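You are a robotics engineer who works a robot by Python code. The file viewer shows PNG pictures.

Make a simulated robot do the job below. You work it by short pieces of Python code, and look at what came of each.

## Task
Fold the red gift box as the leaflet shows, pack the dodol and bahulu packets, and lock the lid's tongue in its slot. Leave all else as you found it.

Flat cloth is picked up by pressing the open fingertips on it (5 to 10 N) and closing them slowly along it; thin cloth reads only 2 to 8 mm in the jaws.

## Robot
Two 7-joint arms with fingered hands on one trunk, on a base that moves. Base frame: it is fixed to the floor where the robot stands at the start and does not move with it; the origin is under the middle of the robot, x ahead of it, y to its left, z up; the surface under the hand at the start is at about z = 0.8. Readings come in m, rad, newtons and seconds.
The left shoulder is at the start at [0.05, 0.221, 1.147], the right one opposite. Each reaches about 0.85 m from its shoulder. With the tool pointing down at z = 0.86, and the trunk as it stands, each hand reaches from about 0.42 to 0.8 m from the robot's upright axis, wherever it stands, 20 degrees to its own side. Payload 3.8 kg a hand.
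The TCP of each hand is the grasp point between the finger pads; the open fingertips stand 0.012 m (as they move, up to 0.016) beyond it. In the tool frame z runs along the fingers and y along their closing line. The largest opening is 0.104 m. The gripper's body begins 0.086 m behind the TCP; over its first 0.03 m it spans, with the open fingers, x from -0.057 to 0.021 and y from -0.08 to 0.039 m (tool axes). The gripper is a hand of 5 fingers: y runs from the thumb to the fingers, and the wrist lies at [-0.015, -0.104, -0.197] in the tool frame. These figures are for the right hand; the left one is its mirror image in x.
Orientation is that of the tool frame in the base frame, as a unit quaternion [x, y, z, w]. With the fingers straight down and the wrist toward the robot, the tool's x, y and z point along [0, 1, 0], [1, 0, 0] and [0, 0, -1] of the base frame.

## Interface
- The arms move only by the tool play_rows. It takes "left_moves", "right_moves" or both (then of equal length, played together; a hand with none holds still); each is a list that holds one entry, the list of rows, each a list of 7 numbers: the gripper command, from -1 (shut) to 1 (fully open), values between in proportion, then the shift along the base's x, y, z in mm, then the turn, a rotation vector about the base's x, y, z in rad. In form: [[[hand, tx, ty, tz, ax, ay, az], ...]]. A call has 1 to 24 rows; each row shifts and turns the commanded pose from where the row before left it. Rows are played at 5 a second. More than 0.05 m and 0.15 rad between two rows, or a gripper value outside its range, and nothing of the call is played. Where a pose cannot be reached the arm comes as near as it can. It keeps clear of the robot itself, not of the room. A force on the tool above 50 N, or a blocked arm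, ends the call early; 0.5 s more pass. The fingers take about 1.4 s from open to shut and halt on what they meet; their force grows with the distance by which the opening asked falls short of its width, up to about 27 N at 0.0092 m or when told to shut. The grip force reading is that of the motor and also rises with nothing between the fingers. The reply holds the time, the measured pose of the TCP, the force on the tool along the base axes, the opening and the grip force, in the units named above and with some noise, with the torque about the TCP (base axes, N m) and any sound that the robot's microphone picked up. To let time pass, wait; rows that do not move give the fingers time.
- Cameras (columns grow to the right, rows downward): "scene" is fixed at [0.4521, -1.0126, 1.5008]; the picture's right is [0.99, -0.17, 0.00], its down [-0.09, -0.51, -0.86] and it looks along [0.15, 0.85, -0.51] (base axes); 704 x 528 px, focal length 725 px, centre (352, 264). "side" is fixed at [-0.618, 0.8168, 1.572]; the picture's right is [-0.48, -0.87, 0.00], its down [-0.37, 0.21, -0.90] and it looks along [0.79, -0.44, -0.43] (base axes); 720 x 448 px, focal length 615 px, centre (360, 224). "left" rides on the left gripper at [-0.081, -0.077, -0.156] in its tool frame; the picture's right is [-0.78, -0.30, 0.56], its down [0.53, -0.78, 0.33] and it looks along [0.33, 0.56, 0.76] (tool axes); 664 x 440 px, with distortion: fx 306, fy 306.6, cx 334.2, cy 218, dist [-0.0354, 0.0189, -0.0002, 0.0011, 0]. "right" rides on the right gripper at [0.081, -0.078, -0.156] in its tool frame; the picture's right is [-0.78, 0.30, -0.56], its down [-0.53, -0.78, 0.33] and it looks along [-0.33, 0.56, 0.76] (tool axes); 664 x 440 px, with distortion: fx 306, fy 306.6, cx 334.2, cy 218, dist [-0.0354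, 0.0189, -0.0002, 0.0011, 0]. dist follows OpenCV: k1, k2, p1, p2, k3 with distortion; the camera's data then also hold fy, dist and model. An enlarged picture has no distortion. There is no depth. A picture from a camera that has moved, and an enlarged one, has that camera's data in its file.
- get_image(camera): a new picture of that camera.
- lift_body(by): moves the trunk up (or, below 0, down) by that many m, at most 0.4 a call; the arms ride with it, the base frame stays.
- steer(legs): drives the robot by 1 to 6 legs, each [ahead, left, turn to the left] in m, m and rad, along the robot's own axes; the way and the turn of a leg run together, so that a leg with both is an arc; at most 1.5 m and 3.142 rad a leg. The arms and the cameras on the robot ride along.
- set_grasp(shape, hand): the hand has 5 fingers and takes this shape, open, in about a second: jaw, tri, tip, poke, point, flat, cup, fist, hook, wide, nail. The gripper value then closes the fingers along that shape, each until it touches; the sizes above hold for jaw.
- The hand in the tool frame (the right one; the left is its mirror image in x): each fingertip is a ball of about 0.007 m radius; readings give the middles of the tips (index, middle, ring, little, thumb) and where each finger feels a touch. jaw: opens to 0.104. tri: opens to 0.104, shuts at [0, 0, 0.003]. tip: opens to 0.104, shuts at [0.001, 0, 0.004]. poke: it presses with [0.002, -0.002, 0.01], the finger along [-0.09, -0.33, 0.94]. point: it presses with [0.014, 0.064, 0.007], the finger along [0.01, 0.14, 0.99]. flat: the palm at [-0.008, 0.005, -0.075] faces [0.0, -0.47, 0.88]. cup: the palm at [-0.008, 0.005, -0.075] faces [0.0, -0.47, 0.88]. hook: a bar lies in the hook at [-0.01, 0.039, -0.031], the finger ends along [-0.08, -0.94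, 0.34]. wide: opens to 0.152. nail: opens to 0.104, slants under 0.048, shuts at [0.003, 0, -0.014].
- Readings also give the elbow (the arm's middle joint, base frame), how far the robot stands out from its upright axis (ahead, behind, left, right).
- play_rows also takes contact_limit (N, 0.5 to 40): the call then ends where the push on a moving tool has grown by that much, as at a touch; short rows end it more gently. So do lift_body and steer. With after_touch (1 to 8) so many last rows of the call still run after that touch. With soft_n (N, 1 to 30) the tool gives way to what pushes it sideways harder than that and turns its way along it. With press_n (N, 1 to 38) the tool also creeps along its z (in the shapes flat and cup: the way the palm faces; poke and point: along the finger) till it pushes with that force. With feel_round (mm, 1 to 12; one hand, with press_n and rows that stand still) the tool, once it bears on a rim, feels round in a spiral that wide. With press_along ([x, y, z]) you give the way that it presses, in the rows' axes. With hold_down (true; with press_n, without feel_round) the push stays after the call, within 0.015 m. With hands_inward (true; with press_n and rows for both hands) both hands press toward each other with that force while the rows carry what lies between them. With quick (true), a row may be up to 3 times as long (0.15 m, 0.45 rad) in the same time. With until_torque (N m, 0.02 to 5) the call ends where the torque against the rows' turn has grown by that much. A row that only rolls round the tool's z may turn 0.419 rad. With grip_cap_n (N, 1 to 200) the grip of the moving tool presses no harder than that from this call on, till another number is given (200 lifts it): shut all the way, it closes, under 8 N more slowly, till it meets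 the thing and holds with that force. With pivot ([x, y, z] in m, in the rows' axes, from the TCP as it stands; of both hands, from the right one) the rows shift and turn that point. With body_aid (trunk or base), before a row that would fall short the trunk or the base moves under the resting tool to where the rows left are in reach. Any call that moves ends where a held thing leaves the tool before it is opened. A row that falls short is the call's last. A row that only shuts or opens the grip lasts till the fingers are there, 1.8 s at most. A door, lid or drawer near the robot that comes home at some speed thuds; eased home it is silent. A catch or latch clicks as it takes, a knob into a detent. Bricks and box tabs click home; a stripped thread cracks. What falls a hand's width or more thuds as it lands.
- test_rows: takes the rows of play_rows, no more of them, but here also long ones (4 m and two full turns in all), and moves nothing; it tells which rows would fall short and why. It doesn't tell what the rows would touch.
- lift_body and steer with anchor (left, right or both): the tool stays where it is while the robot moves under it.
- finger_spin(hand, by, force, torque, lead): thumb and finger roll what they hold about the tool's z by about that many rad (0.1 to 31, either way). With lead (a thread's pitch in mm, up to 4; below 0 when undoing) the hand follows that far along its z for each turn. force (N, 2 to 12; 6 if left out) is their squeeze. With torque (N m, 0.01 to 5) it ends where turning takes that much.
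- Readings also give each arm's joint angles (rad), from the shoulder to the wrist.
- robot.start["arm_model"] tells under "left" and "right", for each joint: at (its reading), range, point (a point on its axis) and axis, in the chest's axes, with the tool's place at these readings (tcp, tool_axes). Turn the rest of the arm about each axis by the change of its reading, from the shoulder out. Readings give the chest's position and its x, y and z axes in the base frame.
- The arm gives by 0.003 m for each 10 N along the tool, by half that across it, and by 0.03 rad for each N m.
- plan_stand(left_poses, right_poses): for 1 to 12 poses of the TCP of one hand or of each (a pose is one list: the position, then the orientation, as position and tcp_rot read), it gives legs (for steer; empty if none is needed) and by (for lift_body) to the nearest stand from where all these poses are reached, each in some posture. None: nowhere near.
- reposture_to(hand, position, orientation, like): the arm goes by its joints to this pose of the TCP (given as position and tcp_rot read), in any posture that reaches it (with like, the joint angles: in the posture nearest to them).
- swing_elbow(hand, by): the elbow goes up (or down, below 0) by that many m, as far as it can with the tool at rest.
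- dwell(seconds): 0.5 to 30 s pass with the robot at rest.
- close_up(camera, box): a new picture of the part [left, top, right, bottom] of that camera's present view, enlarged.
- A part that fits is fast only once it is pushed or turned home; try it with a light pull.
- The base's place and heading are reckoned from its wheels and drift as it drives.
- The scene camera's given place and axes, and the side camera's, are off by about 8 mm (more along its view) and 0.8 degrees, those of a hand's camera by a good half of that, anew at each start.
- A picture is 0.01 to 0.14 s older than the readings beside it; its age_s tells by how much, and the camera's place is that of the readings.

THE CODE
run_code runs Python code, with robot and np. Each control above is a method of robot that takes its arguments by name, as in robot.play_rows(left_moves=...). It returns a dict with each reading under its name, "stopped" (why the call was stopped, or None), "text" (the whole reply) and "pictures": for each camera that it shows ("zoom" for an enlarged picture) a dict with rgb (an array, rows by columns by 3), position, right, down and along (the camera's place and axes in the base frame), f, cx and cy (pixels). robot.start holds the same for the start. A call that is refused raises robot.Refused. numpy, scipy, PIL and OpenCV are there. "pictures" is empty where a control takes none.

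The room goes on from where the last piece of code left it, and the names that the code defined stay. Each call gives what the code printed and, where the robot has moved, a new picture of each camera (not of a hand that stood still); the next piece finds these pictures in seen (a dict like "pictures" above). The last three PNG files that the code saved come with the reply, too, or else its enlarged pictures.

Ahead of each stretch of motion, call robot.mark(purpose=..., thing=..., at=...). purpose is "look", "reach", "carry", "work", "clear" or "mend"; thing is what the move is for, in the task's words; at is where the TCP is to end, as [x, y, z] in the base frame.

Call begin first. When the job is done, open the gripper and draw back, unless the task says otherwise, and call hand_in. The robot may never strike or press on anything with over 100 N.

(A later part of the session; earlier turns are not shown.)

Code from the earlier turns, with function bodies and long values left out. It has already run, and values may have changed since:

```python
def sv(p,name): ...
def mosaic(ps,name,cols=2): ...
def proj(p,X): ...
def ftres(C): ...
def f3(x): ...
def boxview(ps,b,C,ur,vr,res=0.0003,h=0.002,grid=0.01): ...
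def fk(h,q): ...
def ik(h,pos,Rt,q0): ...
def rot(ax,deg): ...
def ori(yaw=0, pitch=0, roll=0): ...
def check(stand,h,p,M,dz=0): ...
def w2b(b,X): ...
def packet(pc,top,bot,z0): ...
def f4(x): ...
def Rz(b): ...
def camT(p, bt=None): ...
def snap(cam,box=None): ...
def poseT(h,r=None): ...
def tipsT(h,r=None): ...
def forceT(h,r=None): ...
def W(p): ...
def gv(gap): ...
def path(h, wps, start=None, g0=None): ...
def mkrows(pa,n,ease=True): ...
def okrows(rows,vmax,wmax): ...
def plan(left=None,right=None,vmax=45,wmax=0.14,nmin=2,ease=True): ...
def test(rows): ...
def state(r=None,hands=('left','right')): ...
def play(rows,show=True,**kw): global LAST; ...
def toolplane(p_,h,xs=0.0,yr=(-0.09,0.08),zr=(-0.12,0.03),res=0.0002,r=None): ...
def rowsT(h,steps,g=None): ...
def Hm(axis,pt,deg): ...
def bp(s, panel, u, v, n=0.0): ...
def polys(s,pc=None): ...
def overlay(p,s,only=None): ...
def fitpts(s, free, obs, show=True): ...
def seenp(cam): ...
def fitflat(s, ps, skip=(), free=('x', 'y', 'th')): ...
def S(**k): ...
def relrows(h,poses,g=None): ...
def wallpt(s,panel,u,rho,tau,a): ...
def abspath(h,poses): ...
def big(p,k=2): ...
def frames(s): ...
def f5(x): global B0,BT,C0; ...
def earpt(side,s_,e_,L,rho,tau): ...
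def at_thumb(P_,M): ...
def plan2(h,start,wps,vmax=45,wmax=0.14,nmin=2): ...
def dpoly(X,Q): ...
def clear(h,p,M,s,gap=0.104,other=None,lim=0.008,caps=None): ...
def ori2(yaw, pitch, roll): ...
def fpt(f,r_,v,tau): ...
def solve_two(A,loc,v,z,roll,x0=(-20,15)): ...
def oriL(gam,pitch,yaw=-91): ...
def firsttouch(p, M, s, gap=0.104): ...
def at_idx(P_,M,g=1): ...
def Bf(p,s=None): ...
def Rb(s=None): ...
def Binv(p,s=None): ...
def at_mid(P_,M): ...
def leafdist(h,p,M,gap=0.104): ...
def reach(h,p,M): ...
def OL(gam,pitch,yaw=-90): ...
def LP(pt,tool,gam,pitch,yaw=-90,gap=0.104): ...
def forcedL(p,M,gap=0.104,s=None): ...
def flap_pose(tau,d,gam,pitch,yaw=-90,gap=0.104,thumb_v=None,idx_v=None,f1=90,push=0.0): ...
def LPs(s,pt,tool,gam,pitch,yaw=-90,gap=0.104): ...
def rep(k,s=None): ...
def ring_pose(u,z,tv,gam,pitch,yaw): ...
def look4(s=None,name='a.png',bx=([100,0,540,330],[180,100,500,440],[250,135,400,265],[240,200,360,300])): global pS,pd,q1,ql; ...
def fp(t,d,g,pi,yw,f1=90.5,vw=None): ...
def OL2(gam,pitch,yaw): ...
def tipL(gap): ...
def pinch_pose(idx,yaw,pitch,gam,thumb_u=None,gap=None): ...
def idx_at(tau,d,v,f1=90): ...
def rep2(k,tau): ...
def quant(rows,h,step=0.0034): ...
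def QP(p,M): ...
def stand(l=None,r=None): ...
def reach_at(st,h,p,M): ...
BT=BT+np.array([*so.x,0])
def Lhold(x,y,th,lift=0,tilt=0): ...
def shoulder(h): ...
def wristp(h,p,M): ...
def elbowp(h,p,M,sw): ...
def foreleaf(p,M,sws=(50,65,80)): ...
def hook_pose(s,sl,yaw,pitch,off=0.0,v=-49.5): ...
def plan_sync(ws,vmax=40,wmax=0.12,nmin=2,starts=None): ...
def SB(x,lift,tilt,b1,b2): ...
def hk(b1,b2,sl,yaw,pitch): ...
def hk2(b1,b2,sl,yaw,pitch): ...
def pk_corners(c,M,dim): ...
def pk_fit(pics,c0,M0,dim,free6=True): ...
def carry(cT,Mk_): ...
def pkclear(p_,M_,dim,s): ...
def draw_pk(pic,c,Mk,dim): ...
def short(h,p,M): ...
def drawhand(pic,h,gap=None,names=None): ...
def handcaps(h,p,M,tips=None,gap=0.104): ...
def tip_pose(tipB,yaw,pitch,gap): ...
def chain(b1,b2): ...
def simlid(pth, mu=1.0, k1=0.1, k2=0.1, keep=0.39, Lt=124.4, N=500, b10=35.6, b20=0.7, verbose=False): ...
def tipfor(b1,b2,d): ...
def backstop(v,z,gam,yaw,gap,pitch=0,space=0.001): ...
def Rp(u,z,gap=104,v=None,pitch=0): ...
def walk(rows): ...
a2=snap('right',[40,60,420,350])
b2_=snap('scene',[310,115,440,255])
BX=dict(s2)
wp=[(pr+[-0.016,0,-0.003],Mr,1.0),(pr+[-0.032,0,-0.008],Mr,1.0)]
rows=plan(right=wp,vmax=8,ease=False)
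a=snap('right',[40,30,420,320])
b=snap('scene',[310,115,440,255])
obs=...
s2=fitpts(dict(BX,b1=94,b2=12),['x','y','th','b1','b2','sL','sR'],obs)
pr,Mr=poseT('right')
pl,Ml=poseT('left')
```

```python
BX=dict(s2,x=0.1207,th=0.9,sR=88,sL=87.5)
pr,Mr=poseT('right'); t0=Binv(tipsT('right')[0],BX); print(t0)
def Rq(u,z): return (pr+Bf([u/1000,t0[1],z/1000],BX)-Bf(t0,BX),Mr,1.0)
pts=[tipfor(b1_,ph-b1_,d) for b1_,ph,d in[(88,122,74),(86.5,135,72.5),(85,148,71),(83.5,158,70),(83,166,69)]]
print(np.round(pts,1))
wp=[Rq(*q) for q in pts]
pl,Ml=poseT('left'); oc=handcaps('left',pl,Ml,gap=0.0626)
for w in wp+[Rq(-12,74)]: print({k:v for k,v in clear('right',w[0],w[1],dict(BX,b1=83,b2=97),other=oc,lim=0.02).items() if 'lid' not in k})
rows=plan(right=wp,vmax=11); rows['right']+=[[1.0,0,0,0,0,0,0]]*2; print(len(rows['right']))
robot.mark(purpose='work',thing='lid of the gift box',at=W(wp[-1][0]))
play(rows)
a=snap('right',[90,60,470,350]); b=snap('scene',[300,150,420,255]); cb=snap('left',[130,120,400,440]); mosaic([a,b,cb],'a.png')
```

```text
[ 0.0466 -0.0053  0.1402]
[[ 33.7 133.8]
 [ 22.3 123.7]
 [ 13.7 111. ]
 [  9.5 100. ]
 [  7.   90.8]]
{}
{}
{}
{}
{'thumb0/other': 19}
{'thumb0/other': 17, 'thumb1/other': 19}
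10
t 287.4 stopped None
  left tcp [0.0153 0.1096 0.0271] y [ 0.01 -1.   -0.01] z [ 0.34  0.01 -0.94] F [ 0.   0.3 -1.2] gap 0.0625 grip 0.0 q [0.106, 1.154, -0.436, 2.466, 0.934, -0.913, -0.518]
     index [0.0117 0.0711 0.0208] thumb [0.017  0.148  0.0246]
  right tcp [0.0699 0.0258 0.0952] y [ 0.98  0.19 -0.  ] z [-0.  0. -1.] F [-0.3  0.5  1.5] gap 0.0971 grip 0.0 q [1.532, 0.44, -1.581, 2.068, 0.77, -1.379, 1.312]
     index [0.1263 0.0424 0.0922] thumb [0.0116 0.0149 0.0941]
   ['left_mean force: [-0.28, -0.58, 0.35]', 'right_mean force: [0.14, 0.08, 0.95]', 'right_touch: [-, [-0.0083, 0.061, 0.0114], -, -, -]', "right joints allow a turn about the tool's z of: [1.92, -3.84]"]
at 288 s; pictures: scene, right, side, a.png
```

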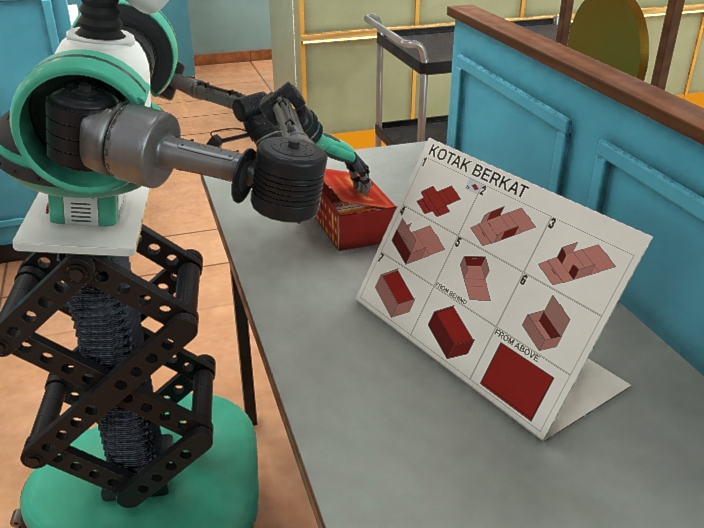

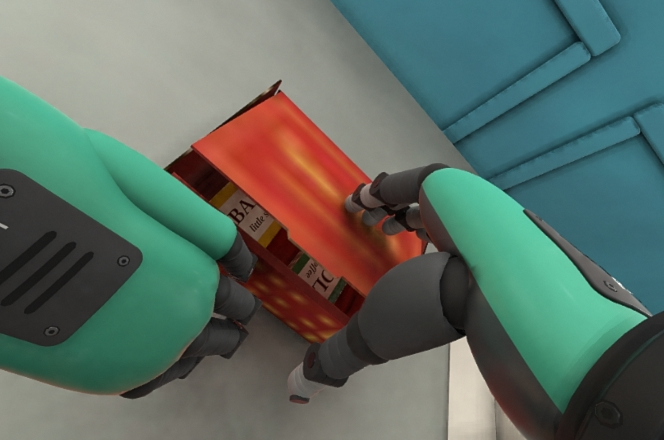

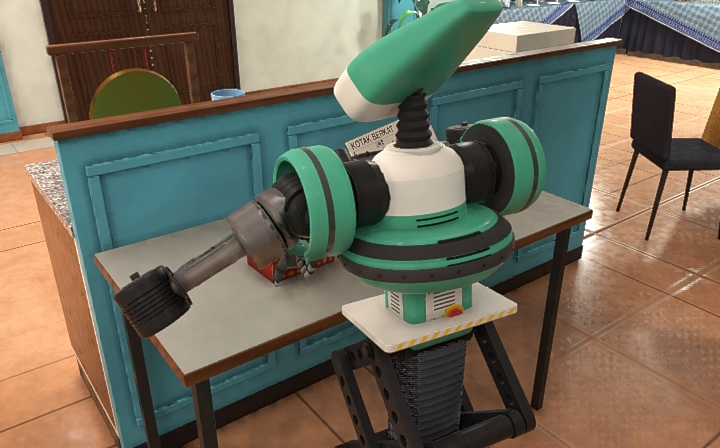

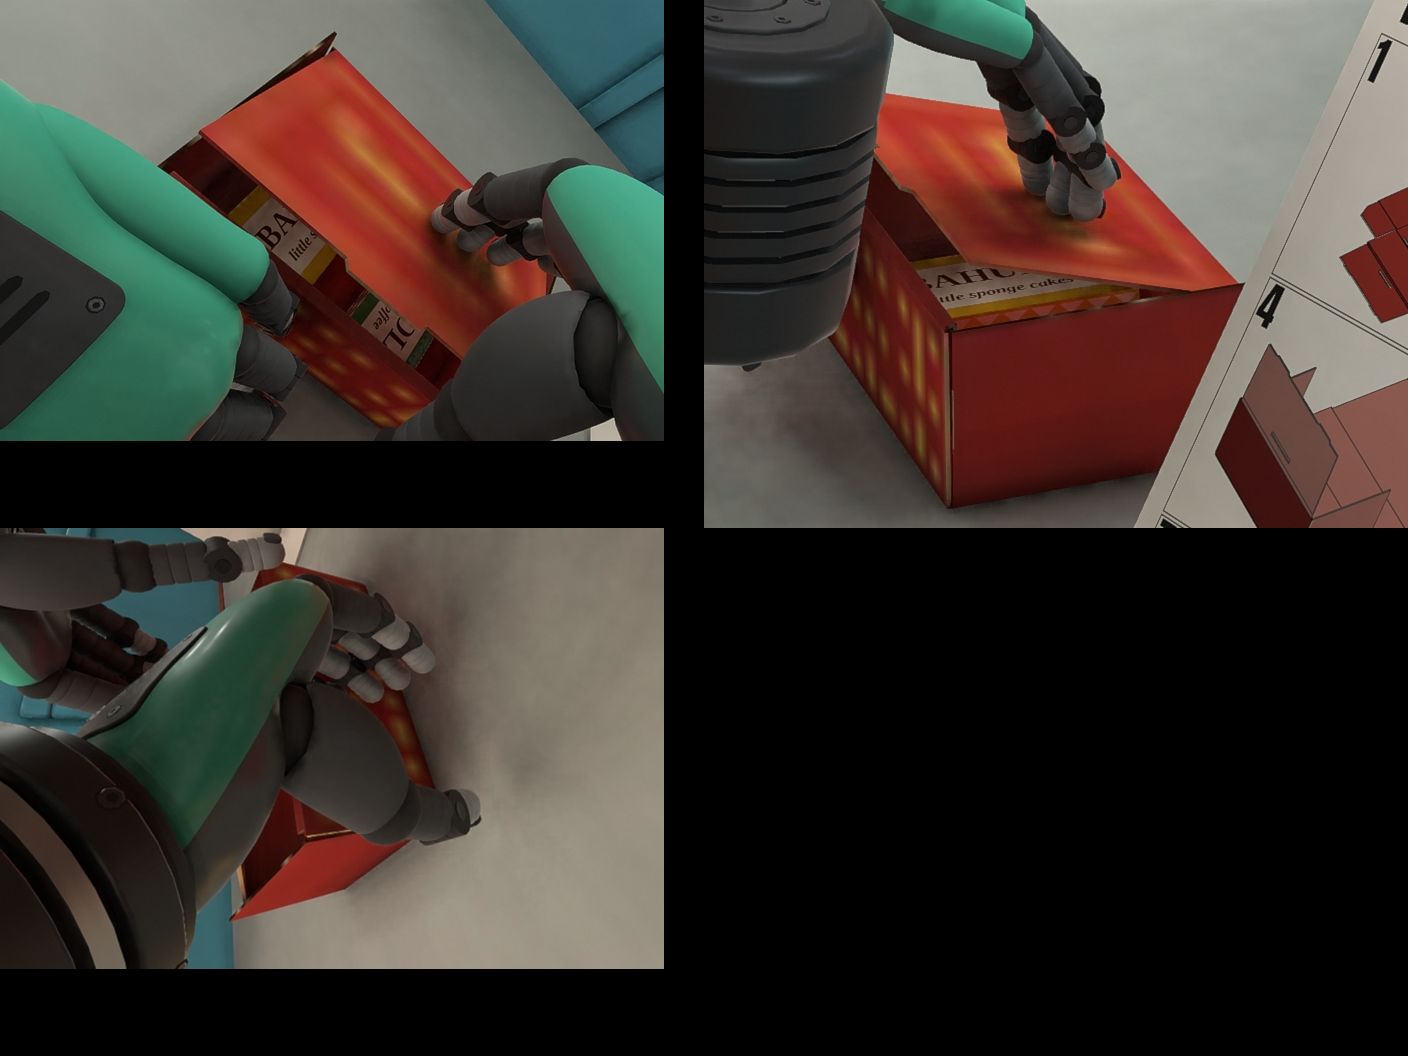

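```python
a2=snap('right',[150,70,370,320]); sv(a2,'a.png')
obs=[(a,'lid',250,87.6,200,132),(a,'lid',250,21,349,257),(a,'lid',254.4,18,345,271),(a,'lid',254.4,-18,416,335),(a,'lid',250,-21,426,327),(a,'back',130,90.6,335,49),(a,'sL',62.5,166.2,334,33),(a,'sL',-60,166.2,158,167),
(b,'lid',250,-87.6,263,262),(b,'lid',250,-21,209,192),(b,'floor',-63.5,-91.5,245,507),(b,'sR',-60,-166.2,247,331),(b,'sR',62.5,-166.2,539,284),
(cb,'sL',62.5,166.2,232,391),(cb,'sL',62.5,90.5,346,360),(cb,'sL',-60,166.2,304,309)]
s2=fitpts(dict(BX,b1=84,b2=80),['x','y','th','b1','b2','sL','sR'],obs)
mosaic([overlay(a,s2),overlay(b,s2),overlay(cb,s2)],'c.png')
print('R tips',np.array([Binv(t_,s2) for t_ in tipsT('right')]).round(4))
pr,Mr=poseT('right'); print('touch',Binv(pr+Mr@[-0.0083,0.061,0.0114],s2), 'tongue tip',Binv(bp(s2,'lid',254.4,0),s2))
print('slot',np.array([Binv(x,s2) for x in polys(s2)['slot']]).round(4)); print('inner',np.array([Binv(x,s2) for x in polys(s2)['inner']]).round(4))
```

```text
{'x': 0.1201, 'y': 0.047, 'th': 0.9863, 'b1': 90.6513, 'b2': 72.613, 'sL': 86.8644, 'sR': 92.3665} res mm [-0.4 -0.1 -1.6  0.4  0.5 -0.3  0.1 -1.9 -0.6 -0.  -2.2  1.2  0.1  1.  -0.6  0.5  1.3  0.2  0.2 -0.2 -1.3 -0.1 -0.4 -0.8  2.8 -1.6 -1.2 -0.6 -1.1 -3.1  0.9  1.2]
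R tips [[ 0.0061 -0.0047  0.0922]
 [ 0.0099 -0.021   0.0909]
 [ 0.0124 -0.0382  0.0949]
 [ 0.0123 -0.053   0.1143]
 [-0.109  -0.0302  0.0941]]
touch [ 0.0109 -0.0181  0.0836] tongue tip [-0.0559  0.      0.1028]
slot [[-0.0579 -0.022   0.069 ]
 [-0.0579 -0.022   0.0645]
 [-0.0579  0.022   0.0645]
 [-0.0579  0.022   0.069 ]]
inner [[-0.058  -0.0883  0.0765]
 [-0.0575 -0.0855  0.0023]
 [-0.0575 -0.0665  0.0023]
 [-0.0575 -0.0645  0.    ]
 [-0.0575 -0.039   0.    ]
 [-0.0575 -0.037   0.0023]
 [-0.0575  0.037   0.0023]
 [-0.0575  0.039   0.    ]
 [-0.0575  0.0645  0.    ]
 [-0.0575  0.0665  0.0023]
 [-0.0575  0.0855  0.0023]
 [-0.058   0.0883  0.0765]]
at 290 s; pictures: a.png, c.png
```

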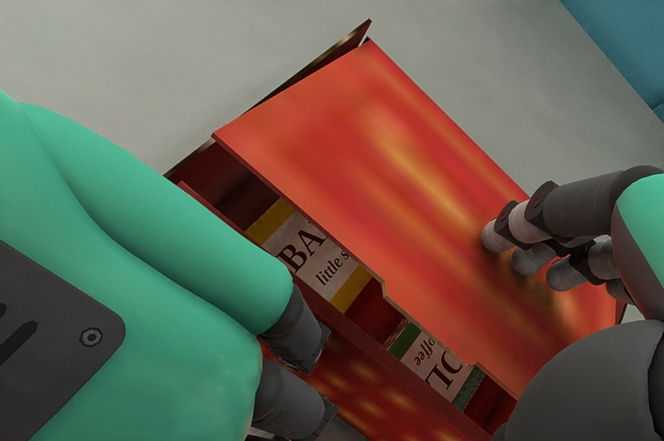

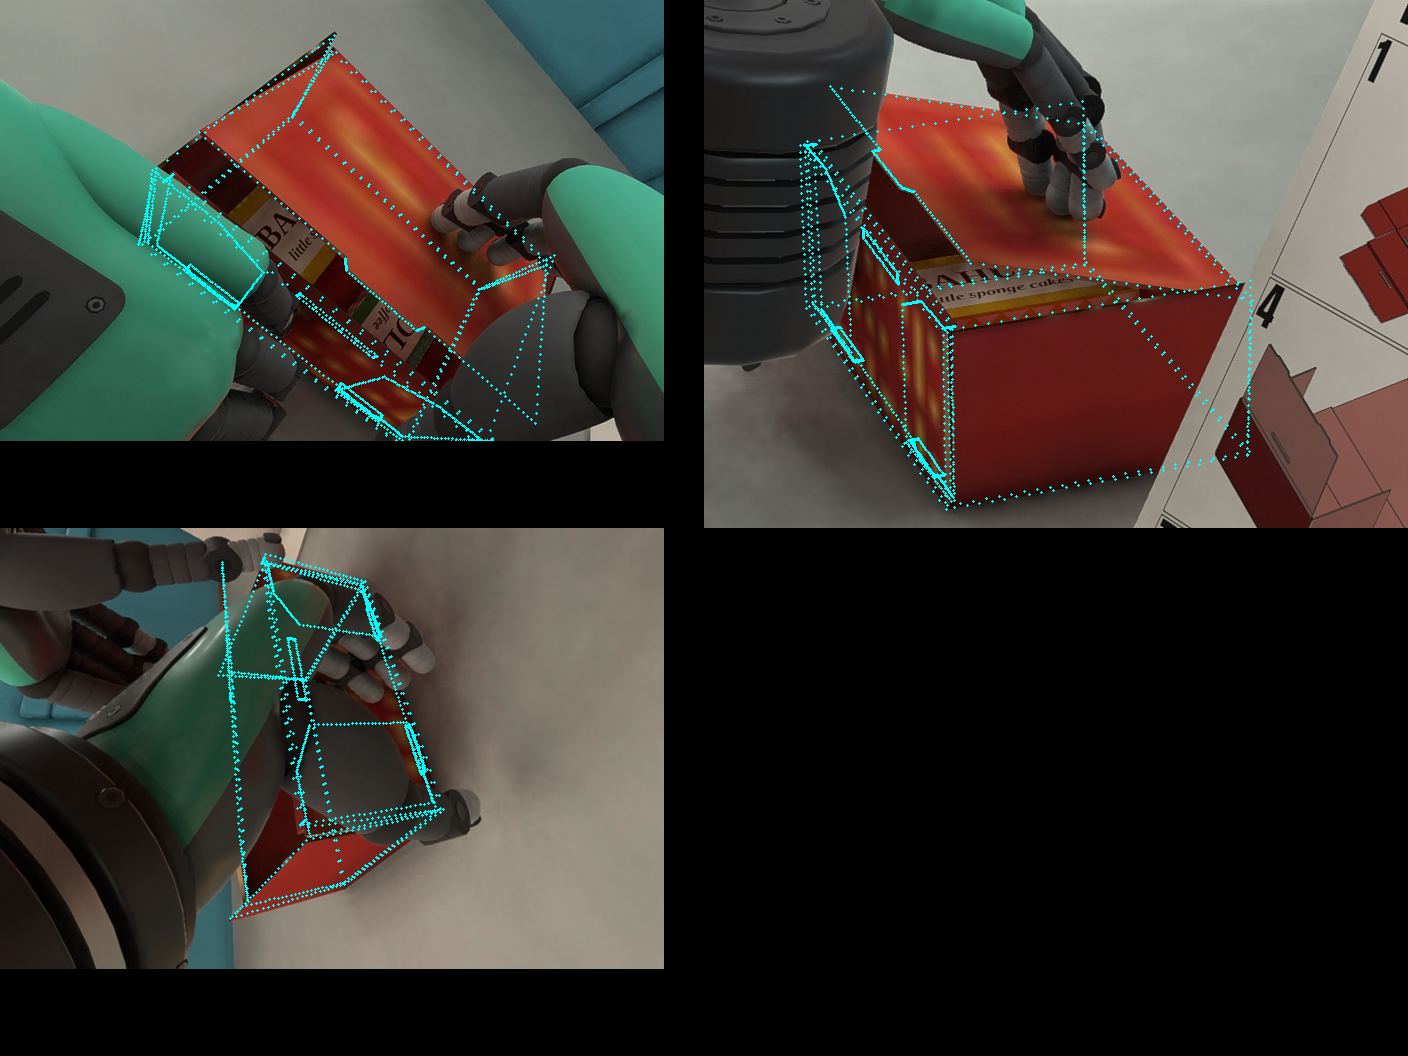

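```python
BX=dict(s2,sR=88.5)
def Rrows(steps,still=0):
    pr,Mr=poseT('right'); o=w2b(BT,np.zeros(3))[0]; A=np.array([w2b(BT,e)[0]-o for e in np.eye(3)]).T
    out=[[1.0,*[float(x) for x in A.T@rot('z',BX['th'])@np.array([du,0,dz])],0,0,0] for du,dz in steps]
    return {'right':out+[[1.0,0,0,0,0,0,0]]*still}
rows=Rrows([(1,-4),(2,-3.5),(3,-3),(1,-2),(0,-1.5)],2); print(np.round(rows['right'],2))
pr,Mr=poseT('right')
robot.mark(purpose='work',thing="lid's tongue",at=W(pr+[0.007,0,-0.014]))
play(rows,contact_limit=3)
print('R tips',np.array([Binv(t_,BX) for t_ in tipsT('right')]).round(4))
a=snap('right',[130,50,430,320]); b=snap('scene',[310,160,410,235]); mosaic([a,b],'a.png')
```

```text
[[ 1.    0.99  0.17 -4.    0.    0.    0.  ]
 [ 1.    1.97  0.33 -3.5   0.    0.    0.  ]
 [ 1.    2.96  0.5  -3.    0.    0.    0.  ]
 [ 1.    0.99  0.17 -2.    0.    0.    0.  ]
 [ 1.    0.    0.   -1.5   0.    0.    0.  ]
 [ 1.    0.    0.    0.    0.    0.    0.  ]
 [ 1.    0.    0.    0.    0.    0.    0.  ]]
t 291.9 stopped stopped in row 7 (right hand): the force on the tool changed by as much as was asked; the commanded pose now lies on the row's line, as far along as the tool got
  left tcp [0.0152 0.1095 0.0271] y [ 0.01 -1.   -0.01] z [ 0.34  0.01 -0.94] F [-0.1 -0.6 -0.2] gap 0.0625 grip 0.0 q [0.106, 1.154, -0.436, 2.466, 0.934, -0.913, -0.518]
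     index [0.0116 0.071  0.0208] thumb [0.0169 0.1479 0.0246]
  right tcp [0.0782 0.0252 0.0827] y [0.98 0.18 0.01] z [ 0.01  0.   -1.  ] F [-0.5  0.4  2.6] gap 0.0969 grip 0.1 q [1.511, 0.433, -1.597, 2.04, 0.735, -1.353, 1.307]
     index [0.1343 0.0421 0.0813] thumb [0.0199 0.0144 0.081 ]
   ['left_mean force: [-0.33, -0.09, -0.26]', 'right_mean force: [-0.17, 0.24, 3.86]', 'right_touch: [-, [-0.0071, 0.062, 0.0118], -, -, -]', "right joints allow a turn about the tool's z of: [1.92, -3.84]", "stopped in row 7 (right hand): the force on the tool changed by as much as was asked; the commanded pose now lies on the row's line, as far along as the tool got"]
R tips [[ 0.0141 -0.0051  0.0813]
 [ 0.0182 -0.022   0.0791]
 [ 0.0206 -0.0391  0.0832]
 [ 0.0203 -0.054   0.1025]
 [-0.1008 -0.0308  0.081 ]]
at 292 s; pictures: scene, right, side, a.png
```

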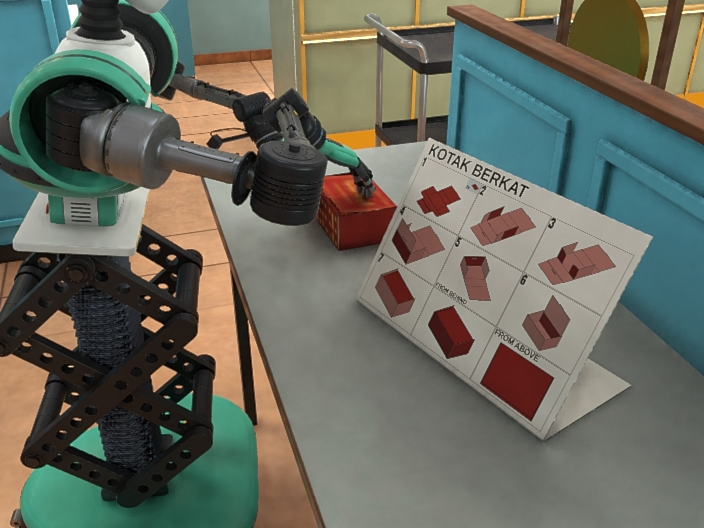

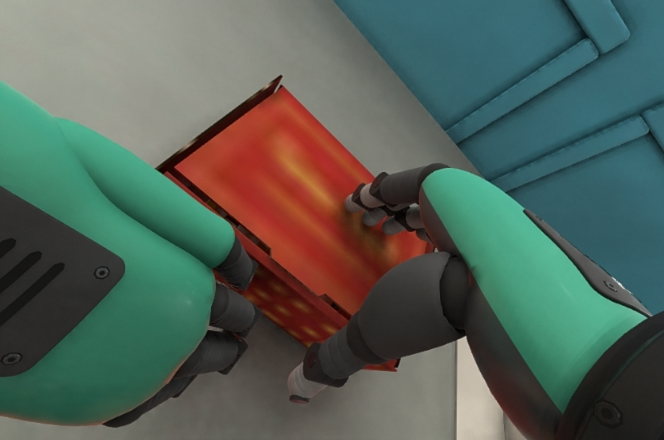

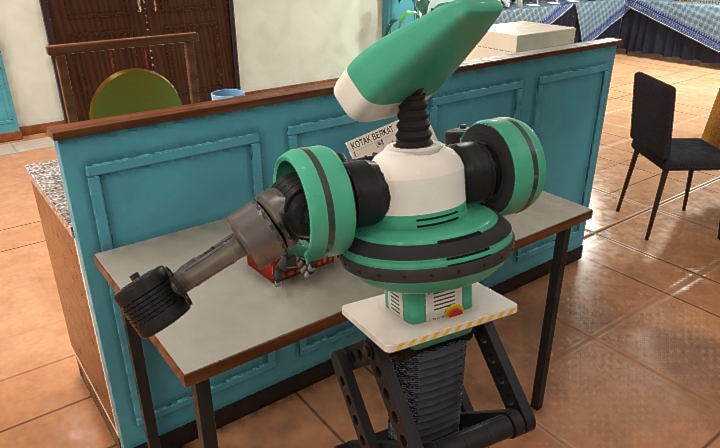

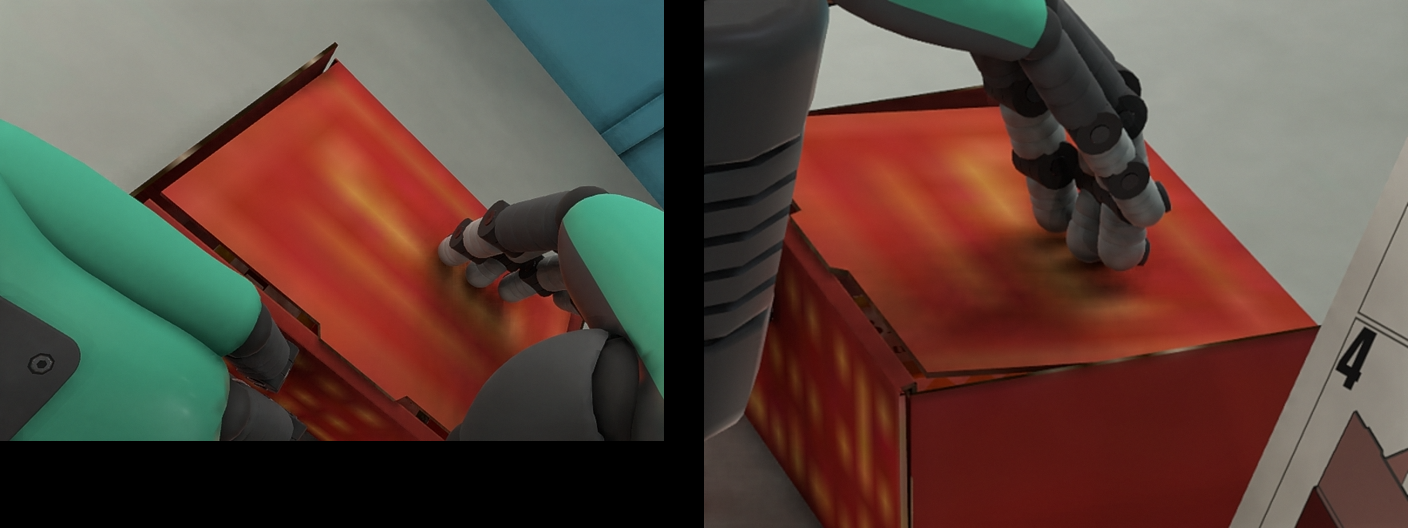

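```python
a2=snap('right',[245,225,365,325]); b2_=snap('scene',[318,184,358,220]); mosaic([a2,b2_],'a.png')
obs=[(a,'lid',250,87.6,162,192),(a,'lid',250,21,319,321),(a,'lid',254.4,18,319,335),(a,'lid',254.4,-18,396,401),(a,'lid',250,-21,407,396),(a,'back',130,90.6,337,59),(a,'sL',62.5,166.2,336,43),(a,'sL',-60,166.2,132,194),
(b,'lid',250,-87.6,222,373),(b,'lid',250,-21,142,269),(b,'sR',-60,-166.2,208,393),(b,'sR',62.5,-166.2,615,326)]
s2=fitpts(dict(BX,b1=87,b2=87),['x','y','th','b1','b2'],obs); print('tongue tip',Binv(bp(s2,'lid',254.4,0),s2))
```

```text
{'x': 0.1193, 'y': 0.0474, 'th': 0.6172, 'b1': 88.2483, 'b2': 85.7482} res mm [ 0.2 -0.6  0.   0.2  0.   0.2 -0.7 -1.1 -0.8 -0.9 -1.1  1.6 -0.3  1.3 -0.9  0.1 -0.4 -0.3  0.4  0.2 -1.2  1.3  3.1  1.1]
tongue tip [-0.0577 -0.      0.08  ]
at 294 s; pictures: a.png
```

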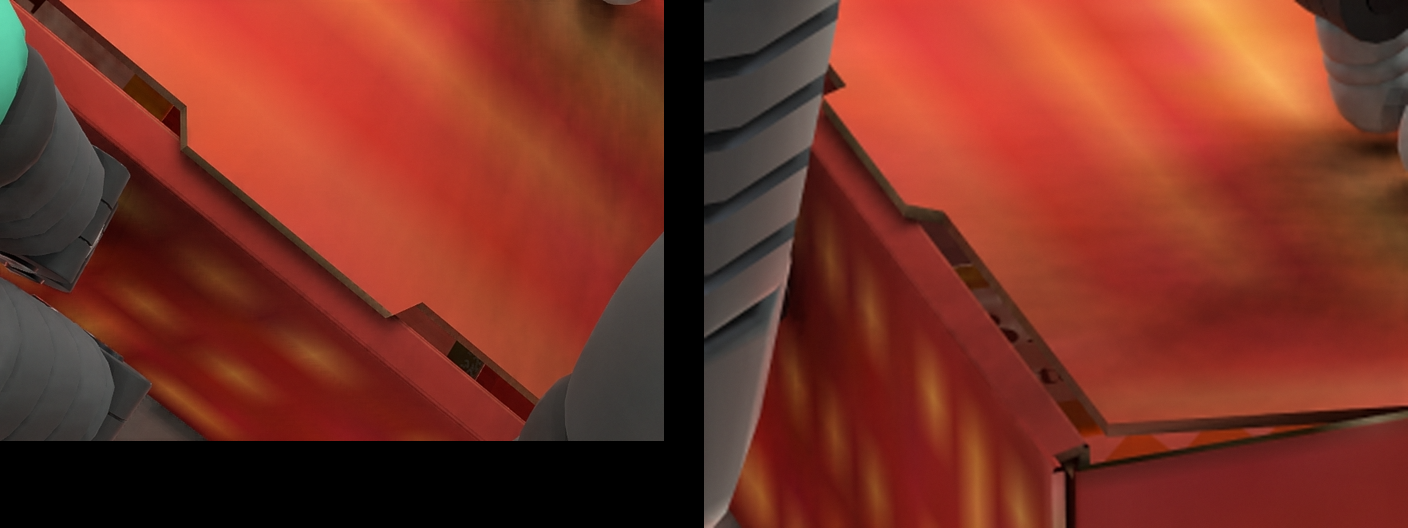

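```python
rows=Rrows([(1.5,0),(1.5,-0.2),(1.2,-0.4)],3)
pr,Mr=poseT('right')
robot.mark(purpose='work',thing="lid's tongue",at=W(pr+[0.004,0,-0.002]))
play(rows,contact_limit=4)
print('R tips',np.array([Binv(t_,BX) for t_ in tipsT('right')]).round(4))
a=snap('right',[130,50,430,320]); b=snap('scene',[310,160,410,235]); a2=snap('right',[245,225,365,325]); b2_=snap('scene',[318,184,358,220]); mosaic([a,b,a2,b2_],'a.png')
```

```text
t 295.8 stopped None
  left tcp [0.0153 0.1096 0.0271] y [ 0.01 -1.   -0.01] z [ 0.34  0.01 -0.94] F [0.2 0.5 0.1] gap 0.0625 grip 0.1 q [0.106, 1.154, -0.436, 2.466, 0.934, -0.913, -0.518]
     index [0.0117 0.0711 0.0208] thumb [0.017  0.148  0.0246]
  right tcp [0.081  0.0244 0.0829] y [0.98 0.19 0.01] z [ 0.01  0.   -1.  ] F [-0.5 -0.1  1.2] gap 0.0969 grip 0.0 q [1.511, 0.429, -1.595, 2.023, 0.74, -1.344, 1.297]
     index [0.1371 0.0414 0.0813] thumb [0.0227 0.0134 0.0813]
   ['left_mean force: [-0.26, -0.02, 0.09]', 'right_mean force: [-0.09, -0.19, 0.84]', 'right_touch: [-, [-0.0074, 0.0614, 0.012], -, -, -]', "right joints allow a turn about the tool's z of: [1.92, -3.84]"]
R tips [[ 0.0169 -0.0058  0.0813]
 [ 0.021  -0.0227  0.0791]
 [ 0.0234 -0.0398  0.0832]
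 [ 0.0232 -0.0547  0.1025]
 [-0.098  -0.0319  0.0813]]
at 296 s; pictures: scene, right, side, a.png
```

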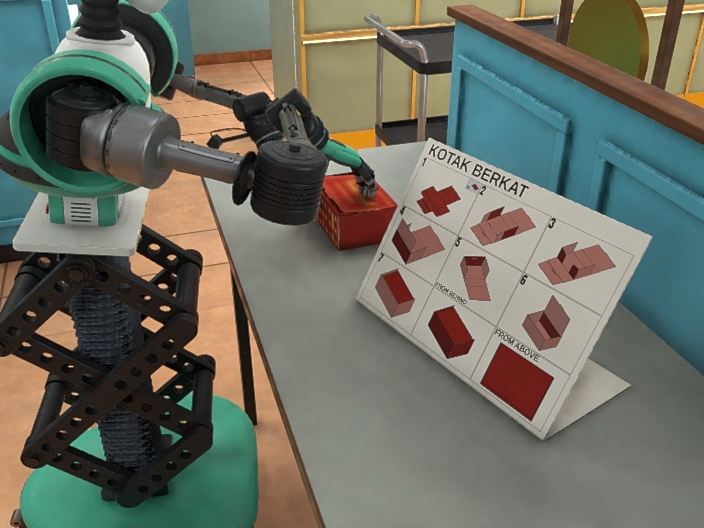

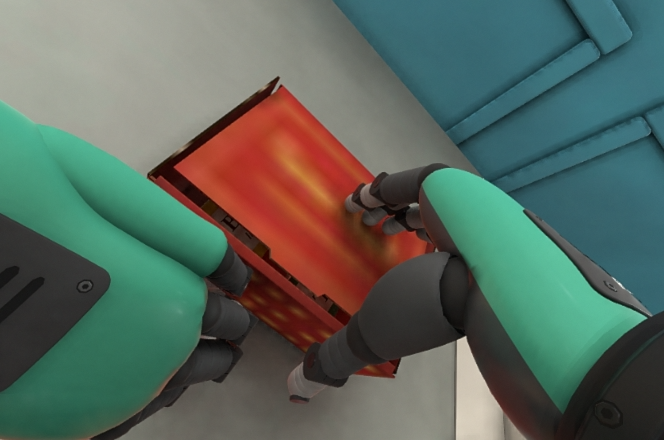

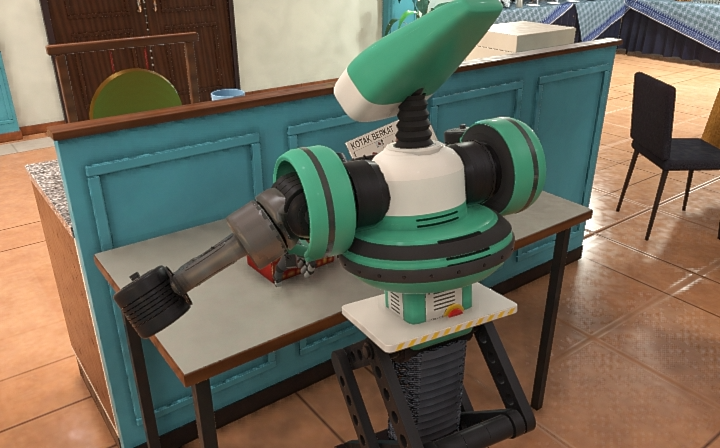

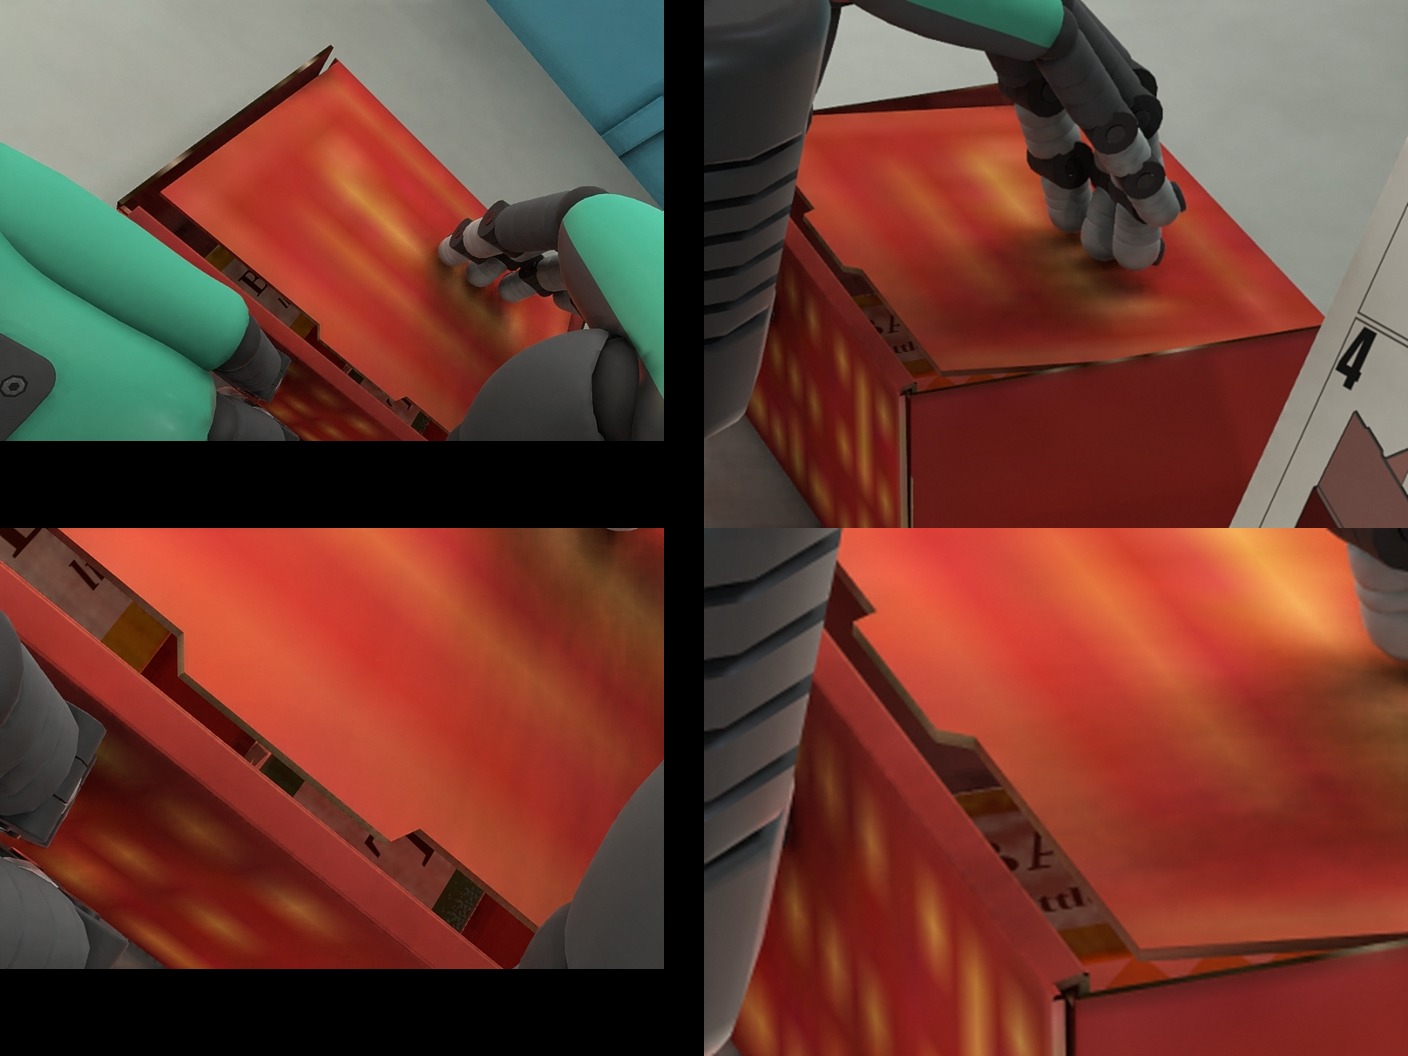

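```python
rows=Rrows([(0,-1.6),(0,-1.6),(-0.3,-1.3)],2)
pr,Mr=poseT('right')
robot.mark(purpose='work',thing="lid's tongue",at=W(pr+[0,0,-0.0045]))
play(rows,contact_limit=3)
print('R tips',np.array([Binv(t_,BX) for t_ in tipsT('right')]).round(4))
a=snap('right',[130,50,430,320]); b=snap('scene',[310,160,410,235]); a2=snap('right',[245,225,365,325]); b2_=snap('scene',[318,168,378,213]); mosaic([a,b,a2,b2_],'a.png')
```

```text
t 297.6 stopped None
  left tcp [0.0153 0.1096 0.0271] y [ 0.01 -1.   -0.01] z [ 0.34  0.01 -0.94] F [-0.4  0.5  0.4] gap 0.0625 grip 0.1 q [0.106, 1.154, -0.436, 2.466, 0.934, -0.913, -0.518]
     index [0.0117 0.0711 0.0208] thumb [0.017  0.148  0.0246]
  right tcp [0.082  0.0261 0.0774] y [0.98 0.19 0.01] z [ 0.01  0.   -1.  ] F [-0.6 -0.4  1.5] gap 0.0969 grip 0.0 q [1.503, 0.426, -1.602, 2.016, 0.728, -1.339, 1.299]
     index [0.1381 0.0432 0.0758] thumb [0.0237 0.0152 0.0758]
   ['left_mean force: [-0.3, 0.18, -0.08]', 'right_mean force: [-0.09, 0.08, 1.11]', 'right_touch: [-, [-0.0102, 0.0622, 0.0119], -, -, -]', "right joints allow a turn about the tool's z of: [1.92, -3.84]"]
R tips [[ 0.0179 -0.0041  0.0758]
 [ 0.022  -0.0209  0.0736]
 [ 0.0244 -0.0381  0.0777]
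 [ 0.0242 -0.053   0.097 ]
 [-0.097  -0.0301  0.0758]]
at 298 s; pictures: scene, right, side, a.png
```

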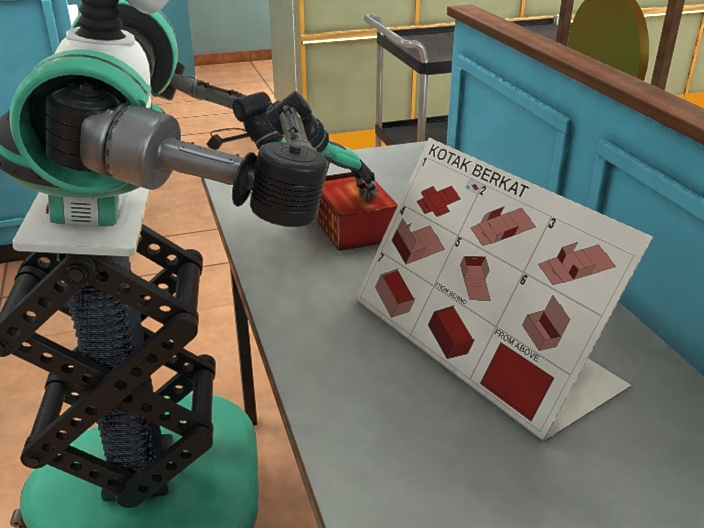

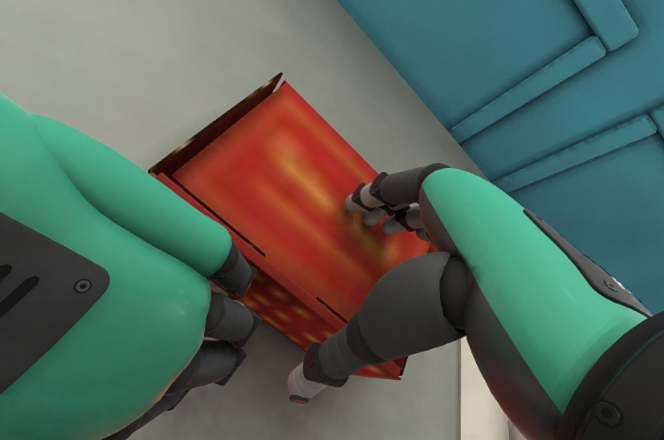

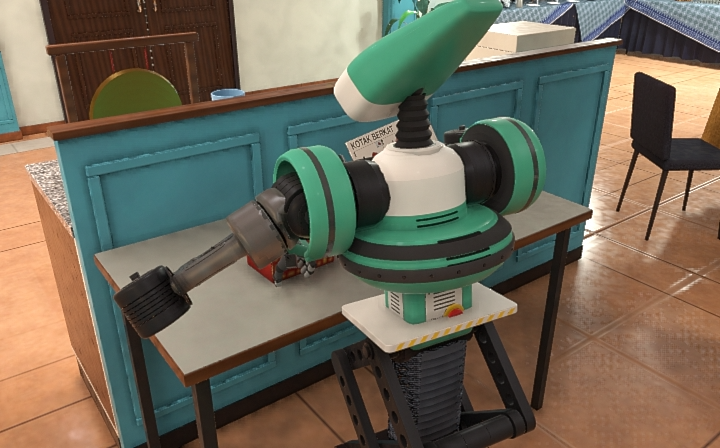

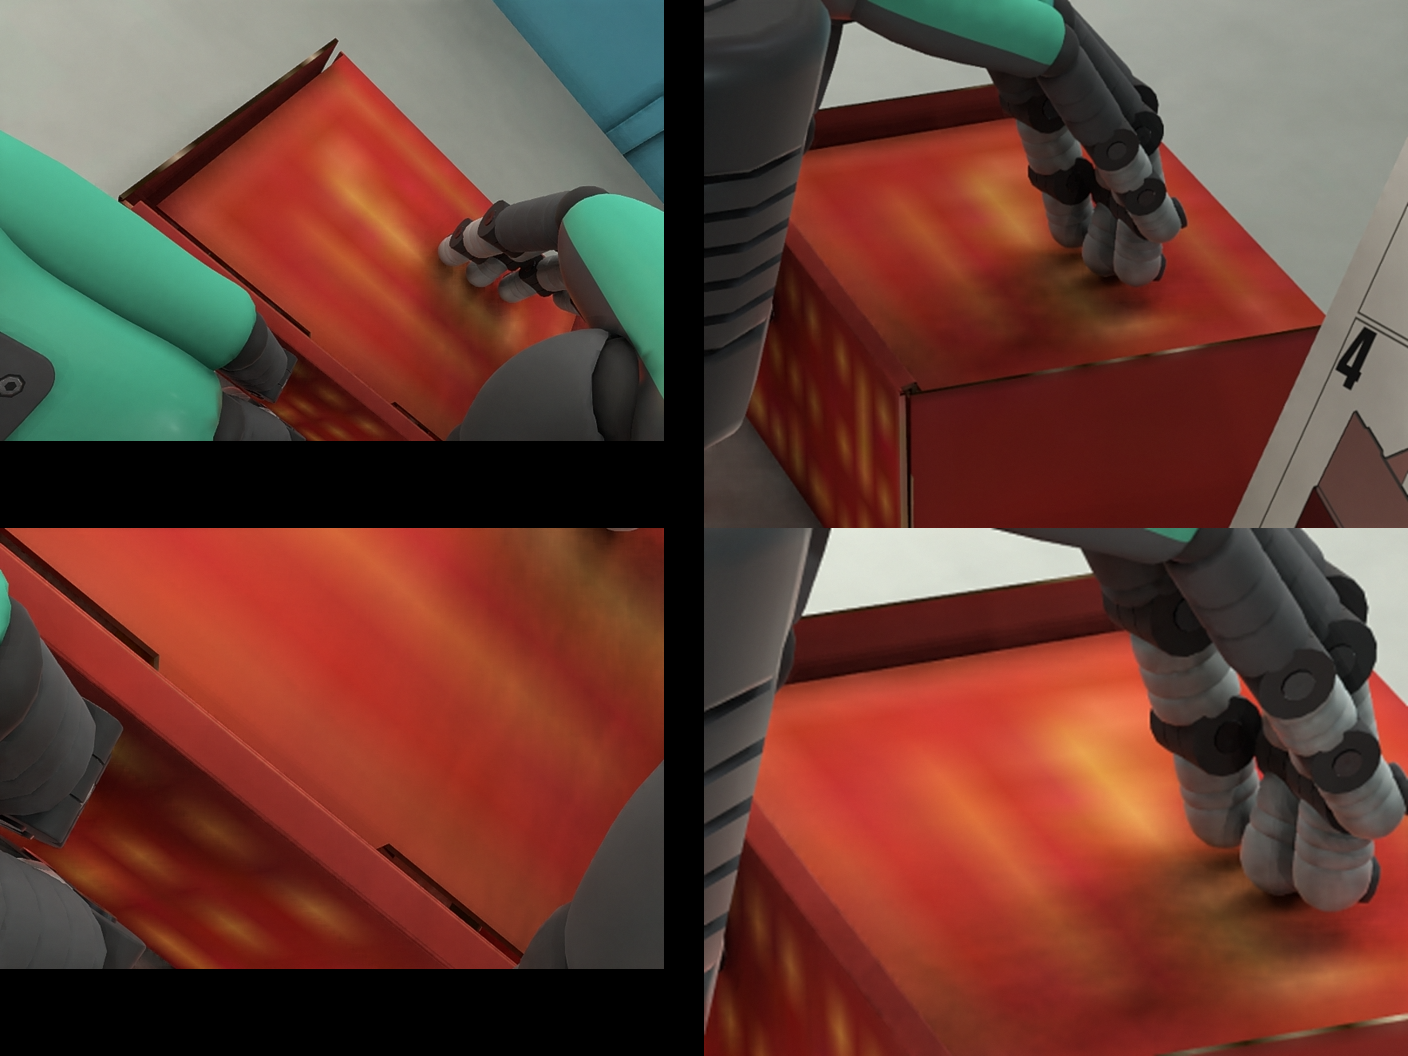

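```python
from scipy.ndimage import map_coordinates, gaussian_filter1d
def edge_z(pic,s,us,v,z0,z1,sign,ch=0,n=121):
    pc=camT(pic); im=np.asarray(pic['rgb']).astype(float)[:,:,ch]; out=[]
    for u in us:
        zs=np.linspace(z0,z1,n); acc=0
        for du in(-0.002,-0.001,0,0.001,0.002):
            uv=proj(pc,np.array([Bf([u+du,v,z],s) for z in zs])); acc=acc+map_coordinates(im,[uv[:,1],uv[:,0]],order=1)
        g=gaussian_filter1d(acc,2,order=1)*sign; i=np.argmax(g[4:-4])+4; out.append(zs[i])
    return np.array(out)*1000
def lidtilt(show=True):
    b3=snap('scene',[318,160,378,205]); a3=snap('right',[140,60,300,200])
    us=np.linspace(-0.025,0.02,10)
    zl=edge_z(b3,BX,us,0.0878,0.058,0.074,-1); zt=edge_z(b3,BX,us,0.0932,0.072,0.085,1,ch=1)
    pl_=np.polyfit(us*1000,zl,1); pt=np.polyfit(us*1000,zt,1)
    us2=np.linspace(-0.04,0.055,12)
    zl2=edge_z(a3,BX,us2,0.0878,0.055,0.078,-1); zt2=edge_z(a3,BX,us2,0.0935,0.070,0.088,1,ch=1)
    pl2=np.polyfit(us2*1000,zl2,1); pt2=np.polyfit(us2*1000,zt2,1)
    if show: print(zl.round(1),zt.round(1)); print(zl2.round(1),zt2.round(1))
    print('scene: tip below hinge by',((pl_[0]-pt[0])*124).round(1),' right cam:',((pl2[0]-pt2[0])*124).round(1))
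    return a3,b3
a3,b3=lidtilt()
obs=[(a,'lid',250,87.6,158,205),(a,'lid',250,21,310,333),(a,'lid',250,-21,397,402),(a,'back',130,90.6,342,53),(a,'sL',62.5,166.2,337,39),(a,'sL',-60,166.2,121,198),(b,'sR',-60,-166.2,208,393),(b,'sR',62.5,-166.2,615,326)]
s2=fitpts(dict(BX,b1=86,b2=95),['b1','b2'],obs); print('tongue tip',Binv(bp(s2,'lid',254.4,0),s2))
mosaic([a3,b3,overlay(a3,dict(BX,b1=85.5,b2=94.5)),overlay(b3,dict(BX,b1=85.5,b2=94.5))],'a.png')
```

```text
[67.5 67.5 67.6 67.6 67.7 67.7 67.9 67.9 67.9 68. ] [77.5 77.6 77.6 77.6 77.6 77.6 77.6 77.6 77.6 77.6]
[71.7 71.9 72.4 72.8 73.4 73.8 74.2 74.6 75.1 75.5 74.  76.3] [76.6 82.6 82.6 82.8 82.8 82.9 82.9 83.  83.  77.4 83.2 83.2]
scene: tip below hinge by 1.3  right cam: 3.1
{'b1': 84.133, 'b2': 96.6723} res mm [ 0.7  1.   1.  -0.1 -0.2 -0.2 -0.5  1.4 -0.2  1.6  0.3  0.5  0.4  1.4  4.5  0.9]
tongue tip [-0.0536  0.      0.0649]
at 300 s; pictures: a.png
```

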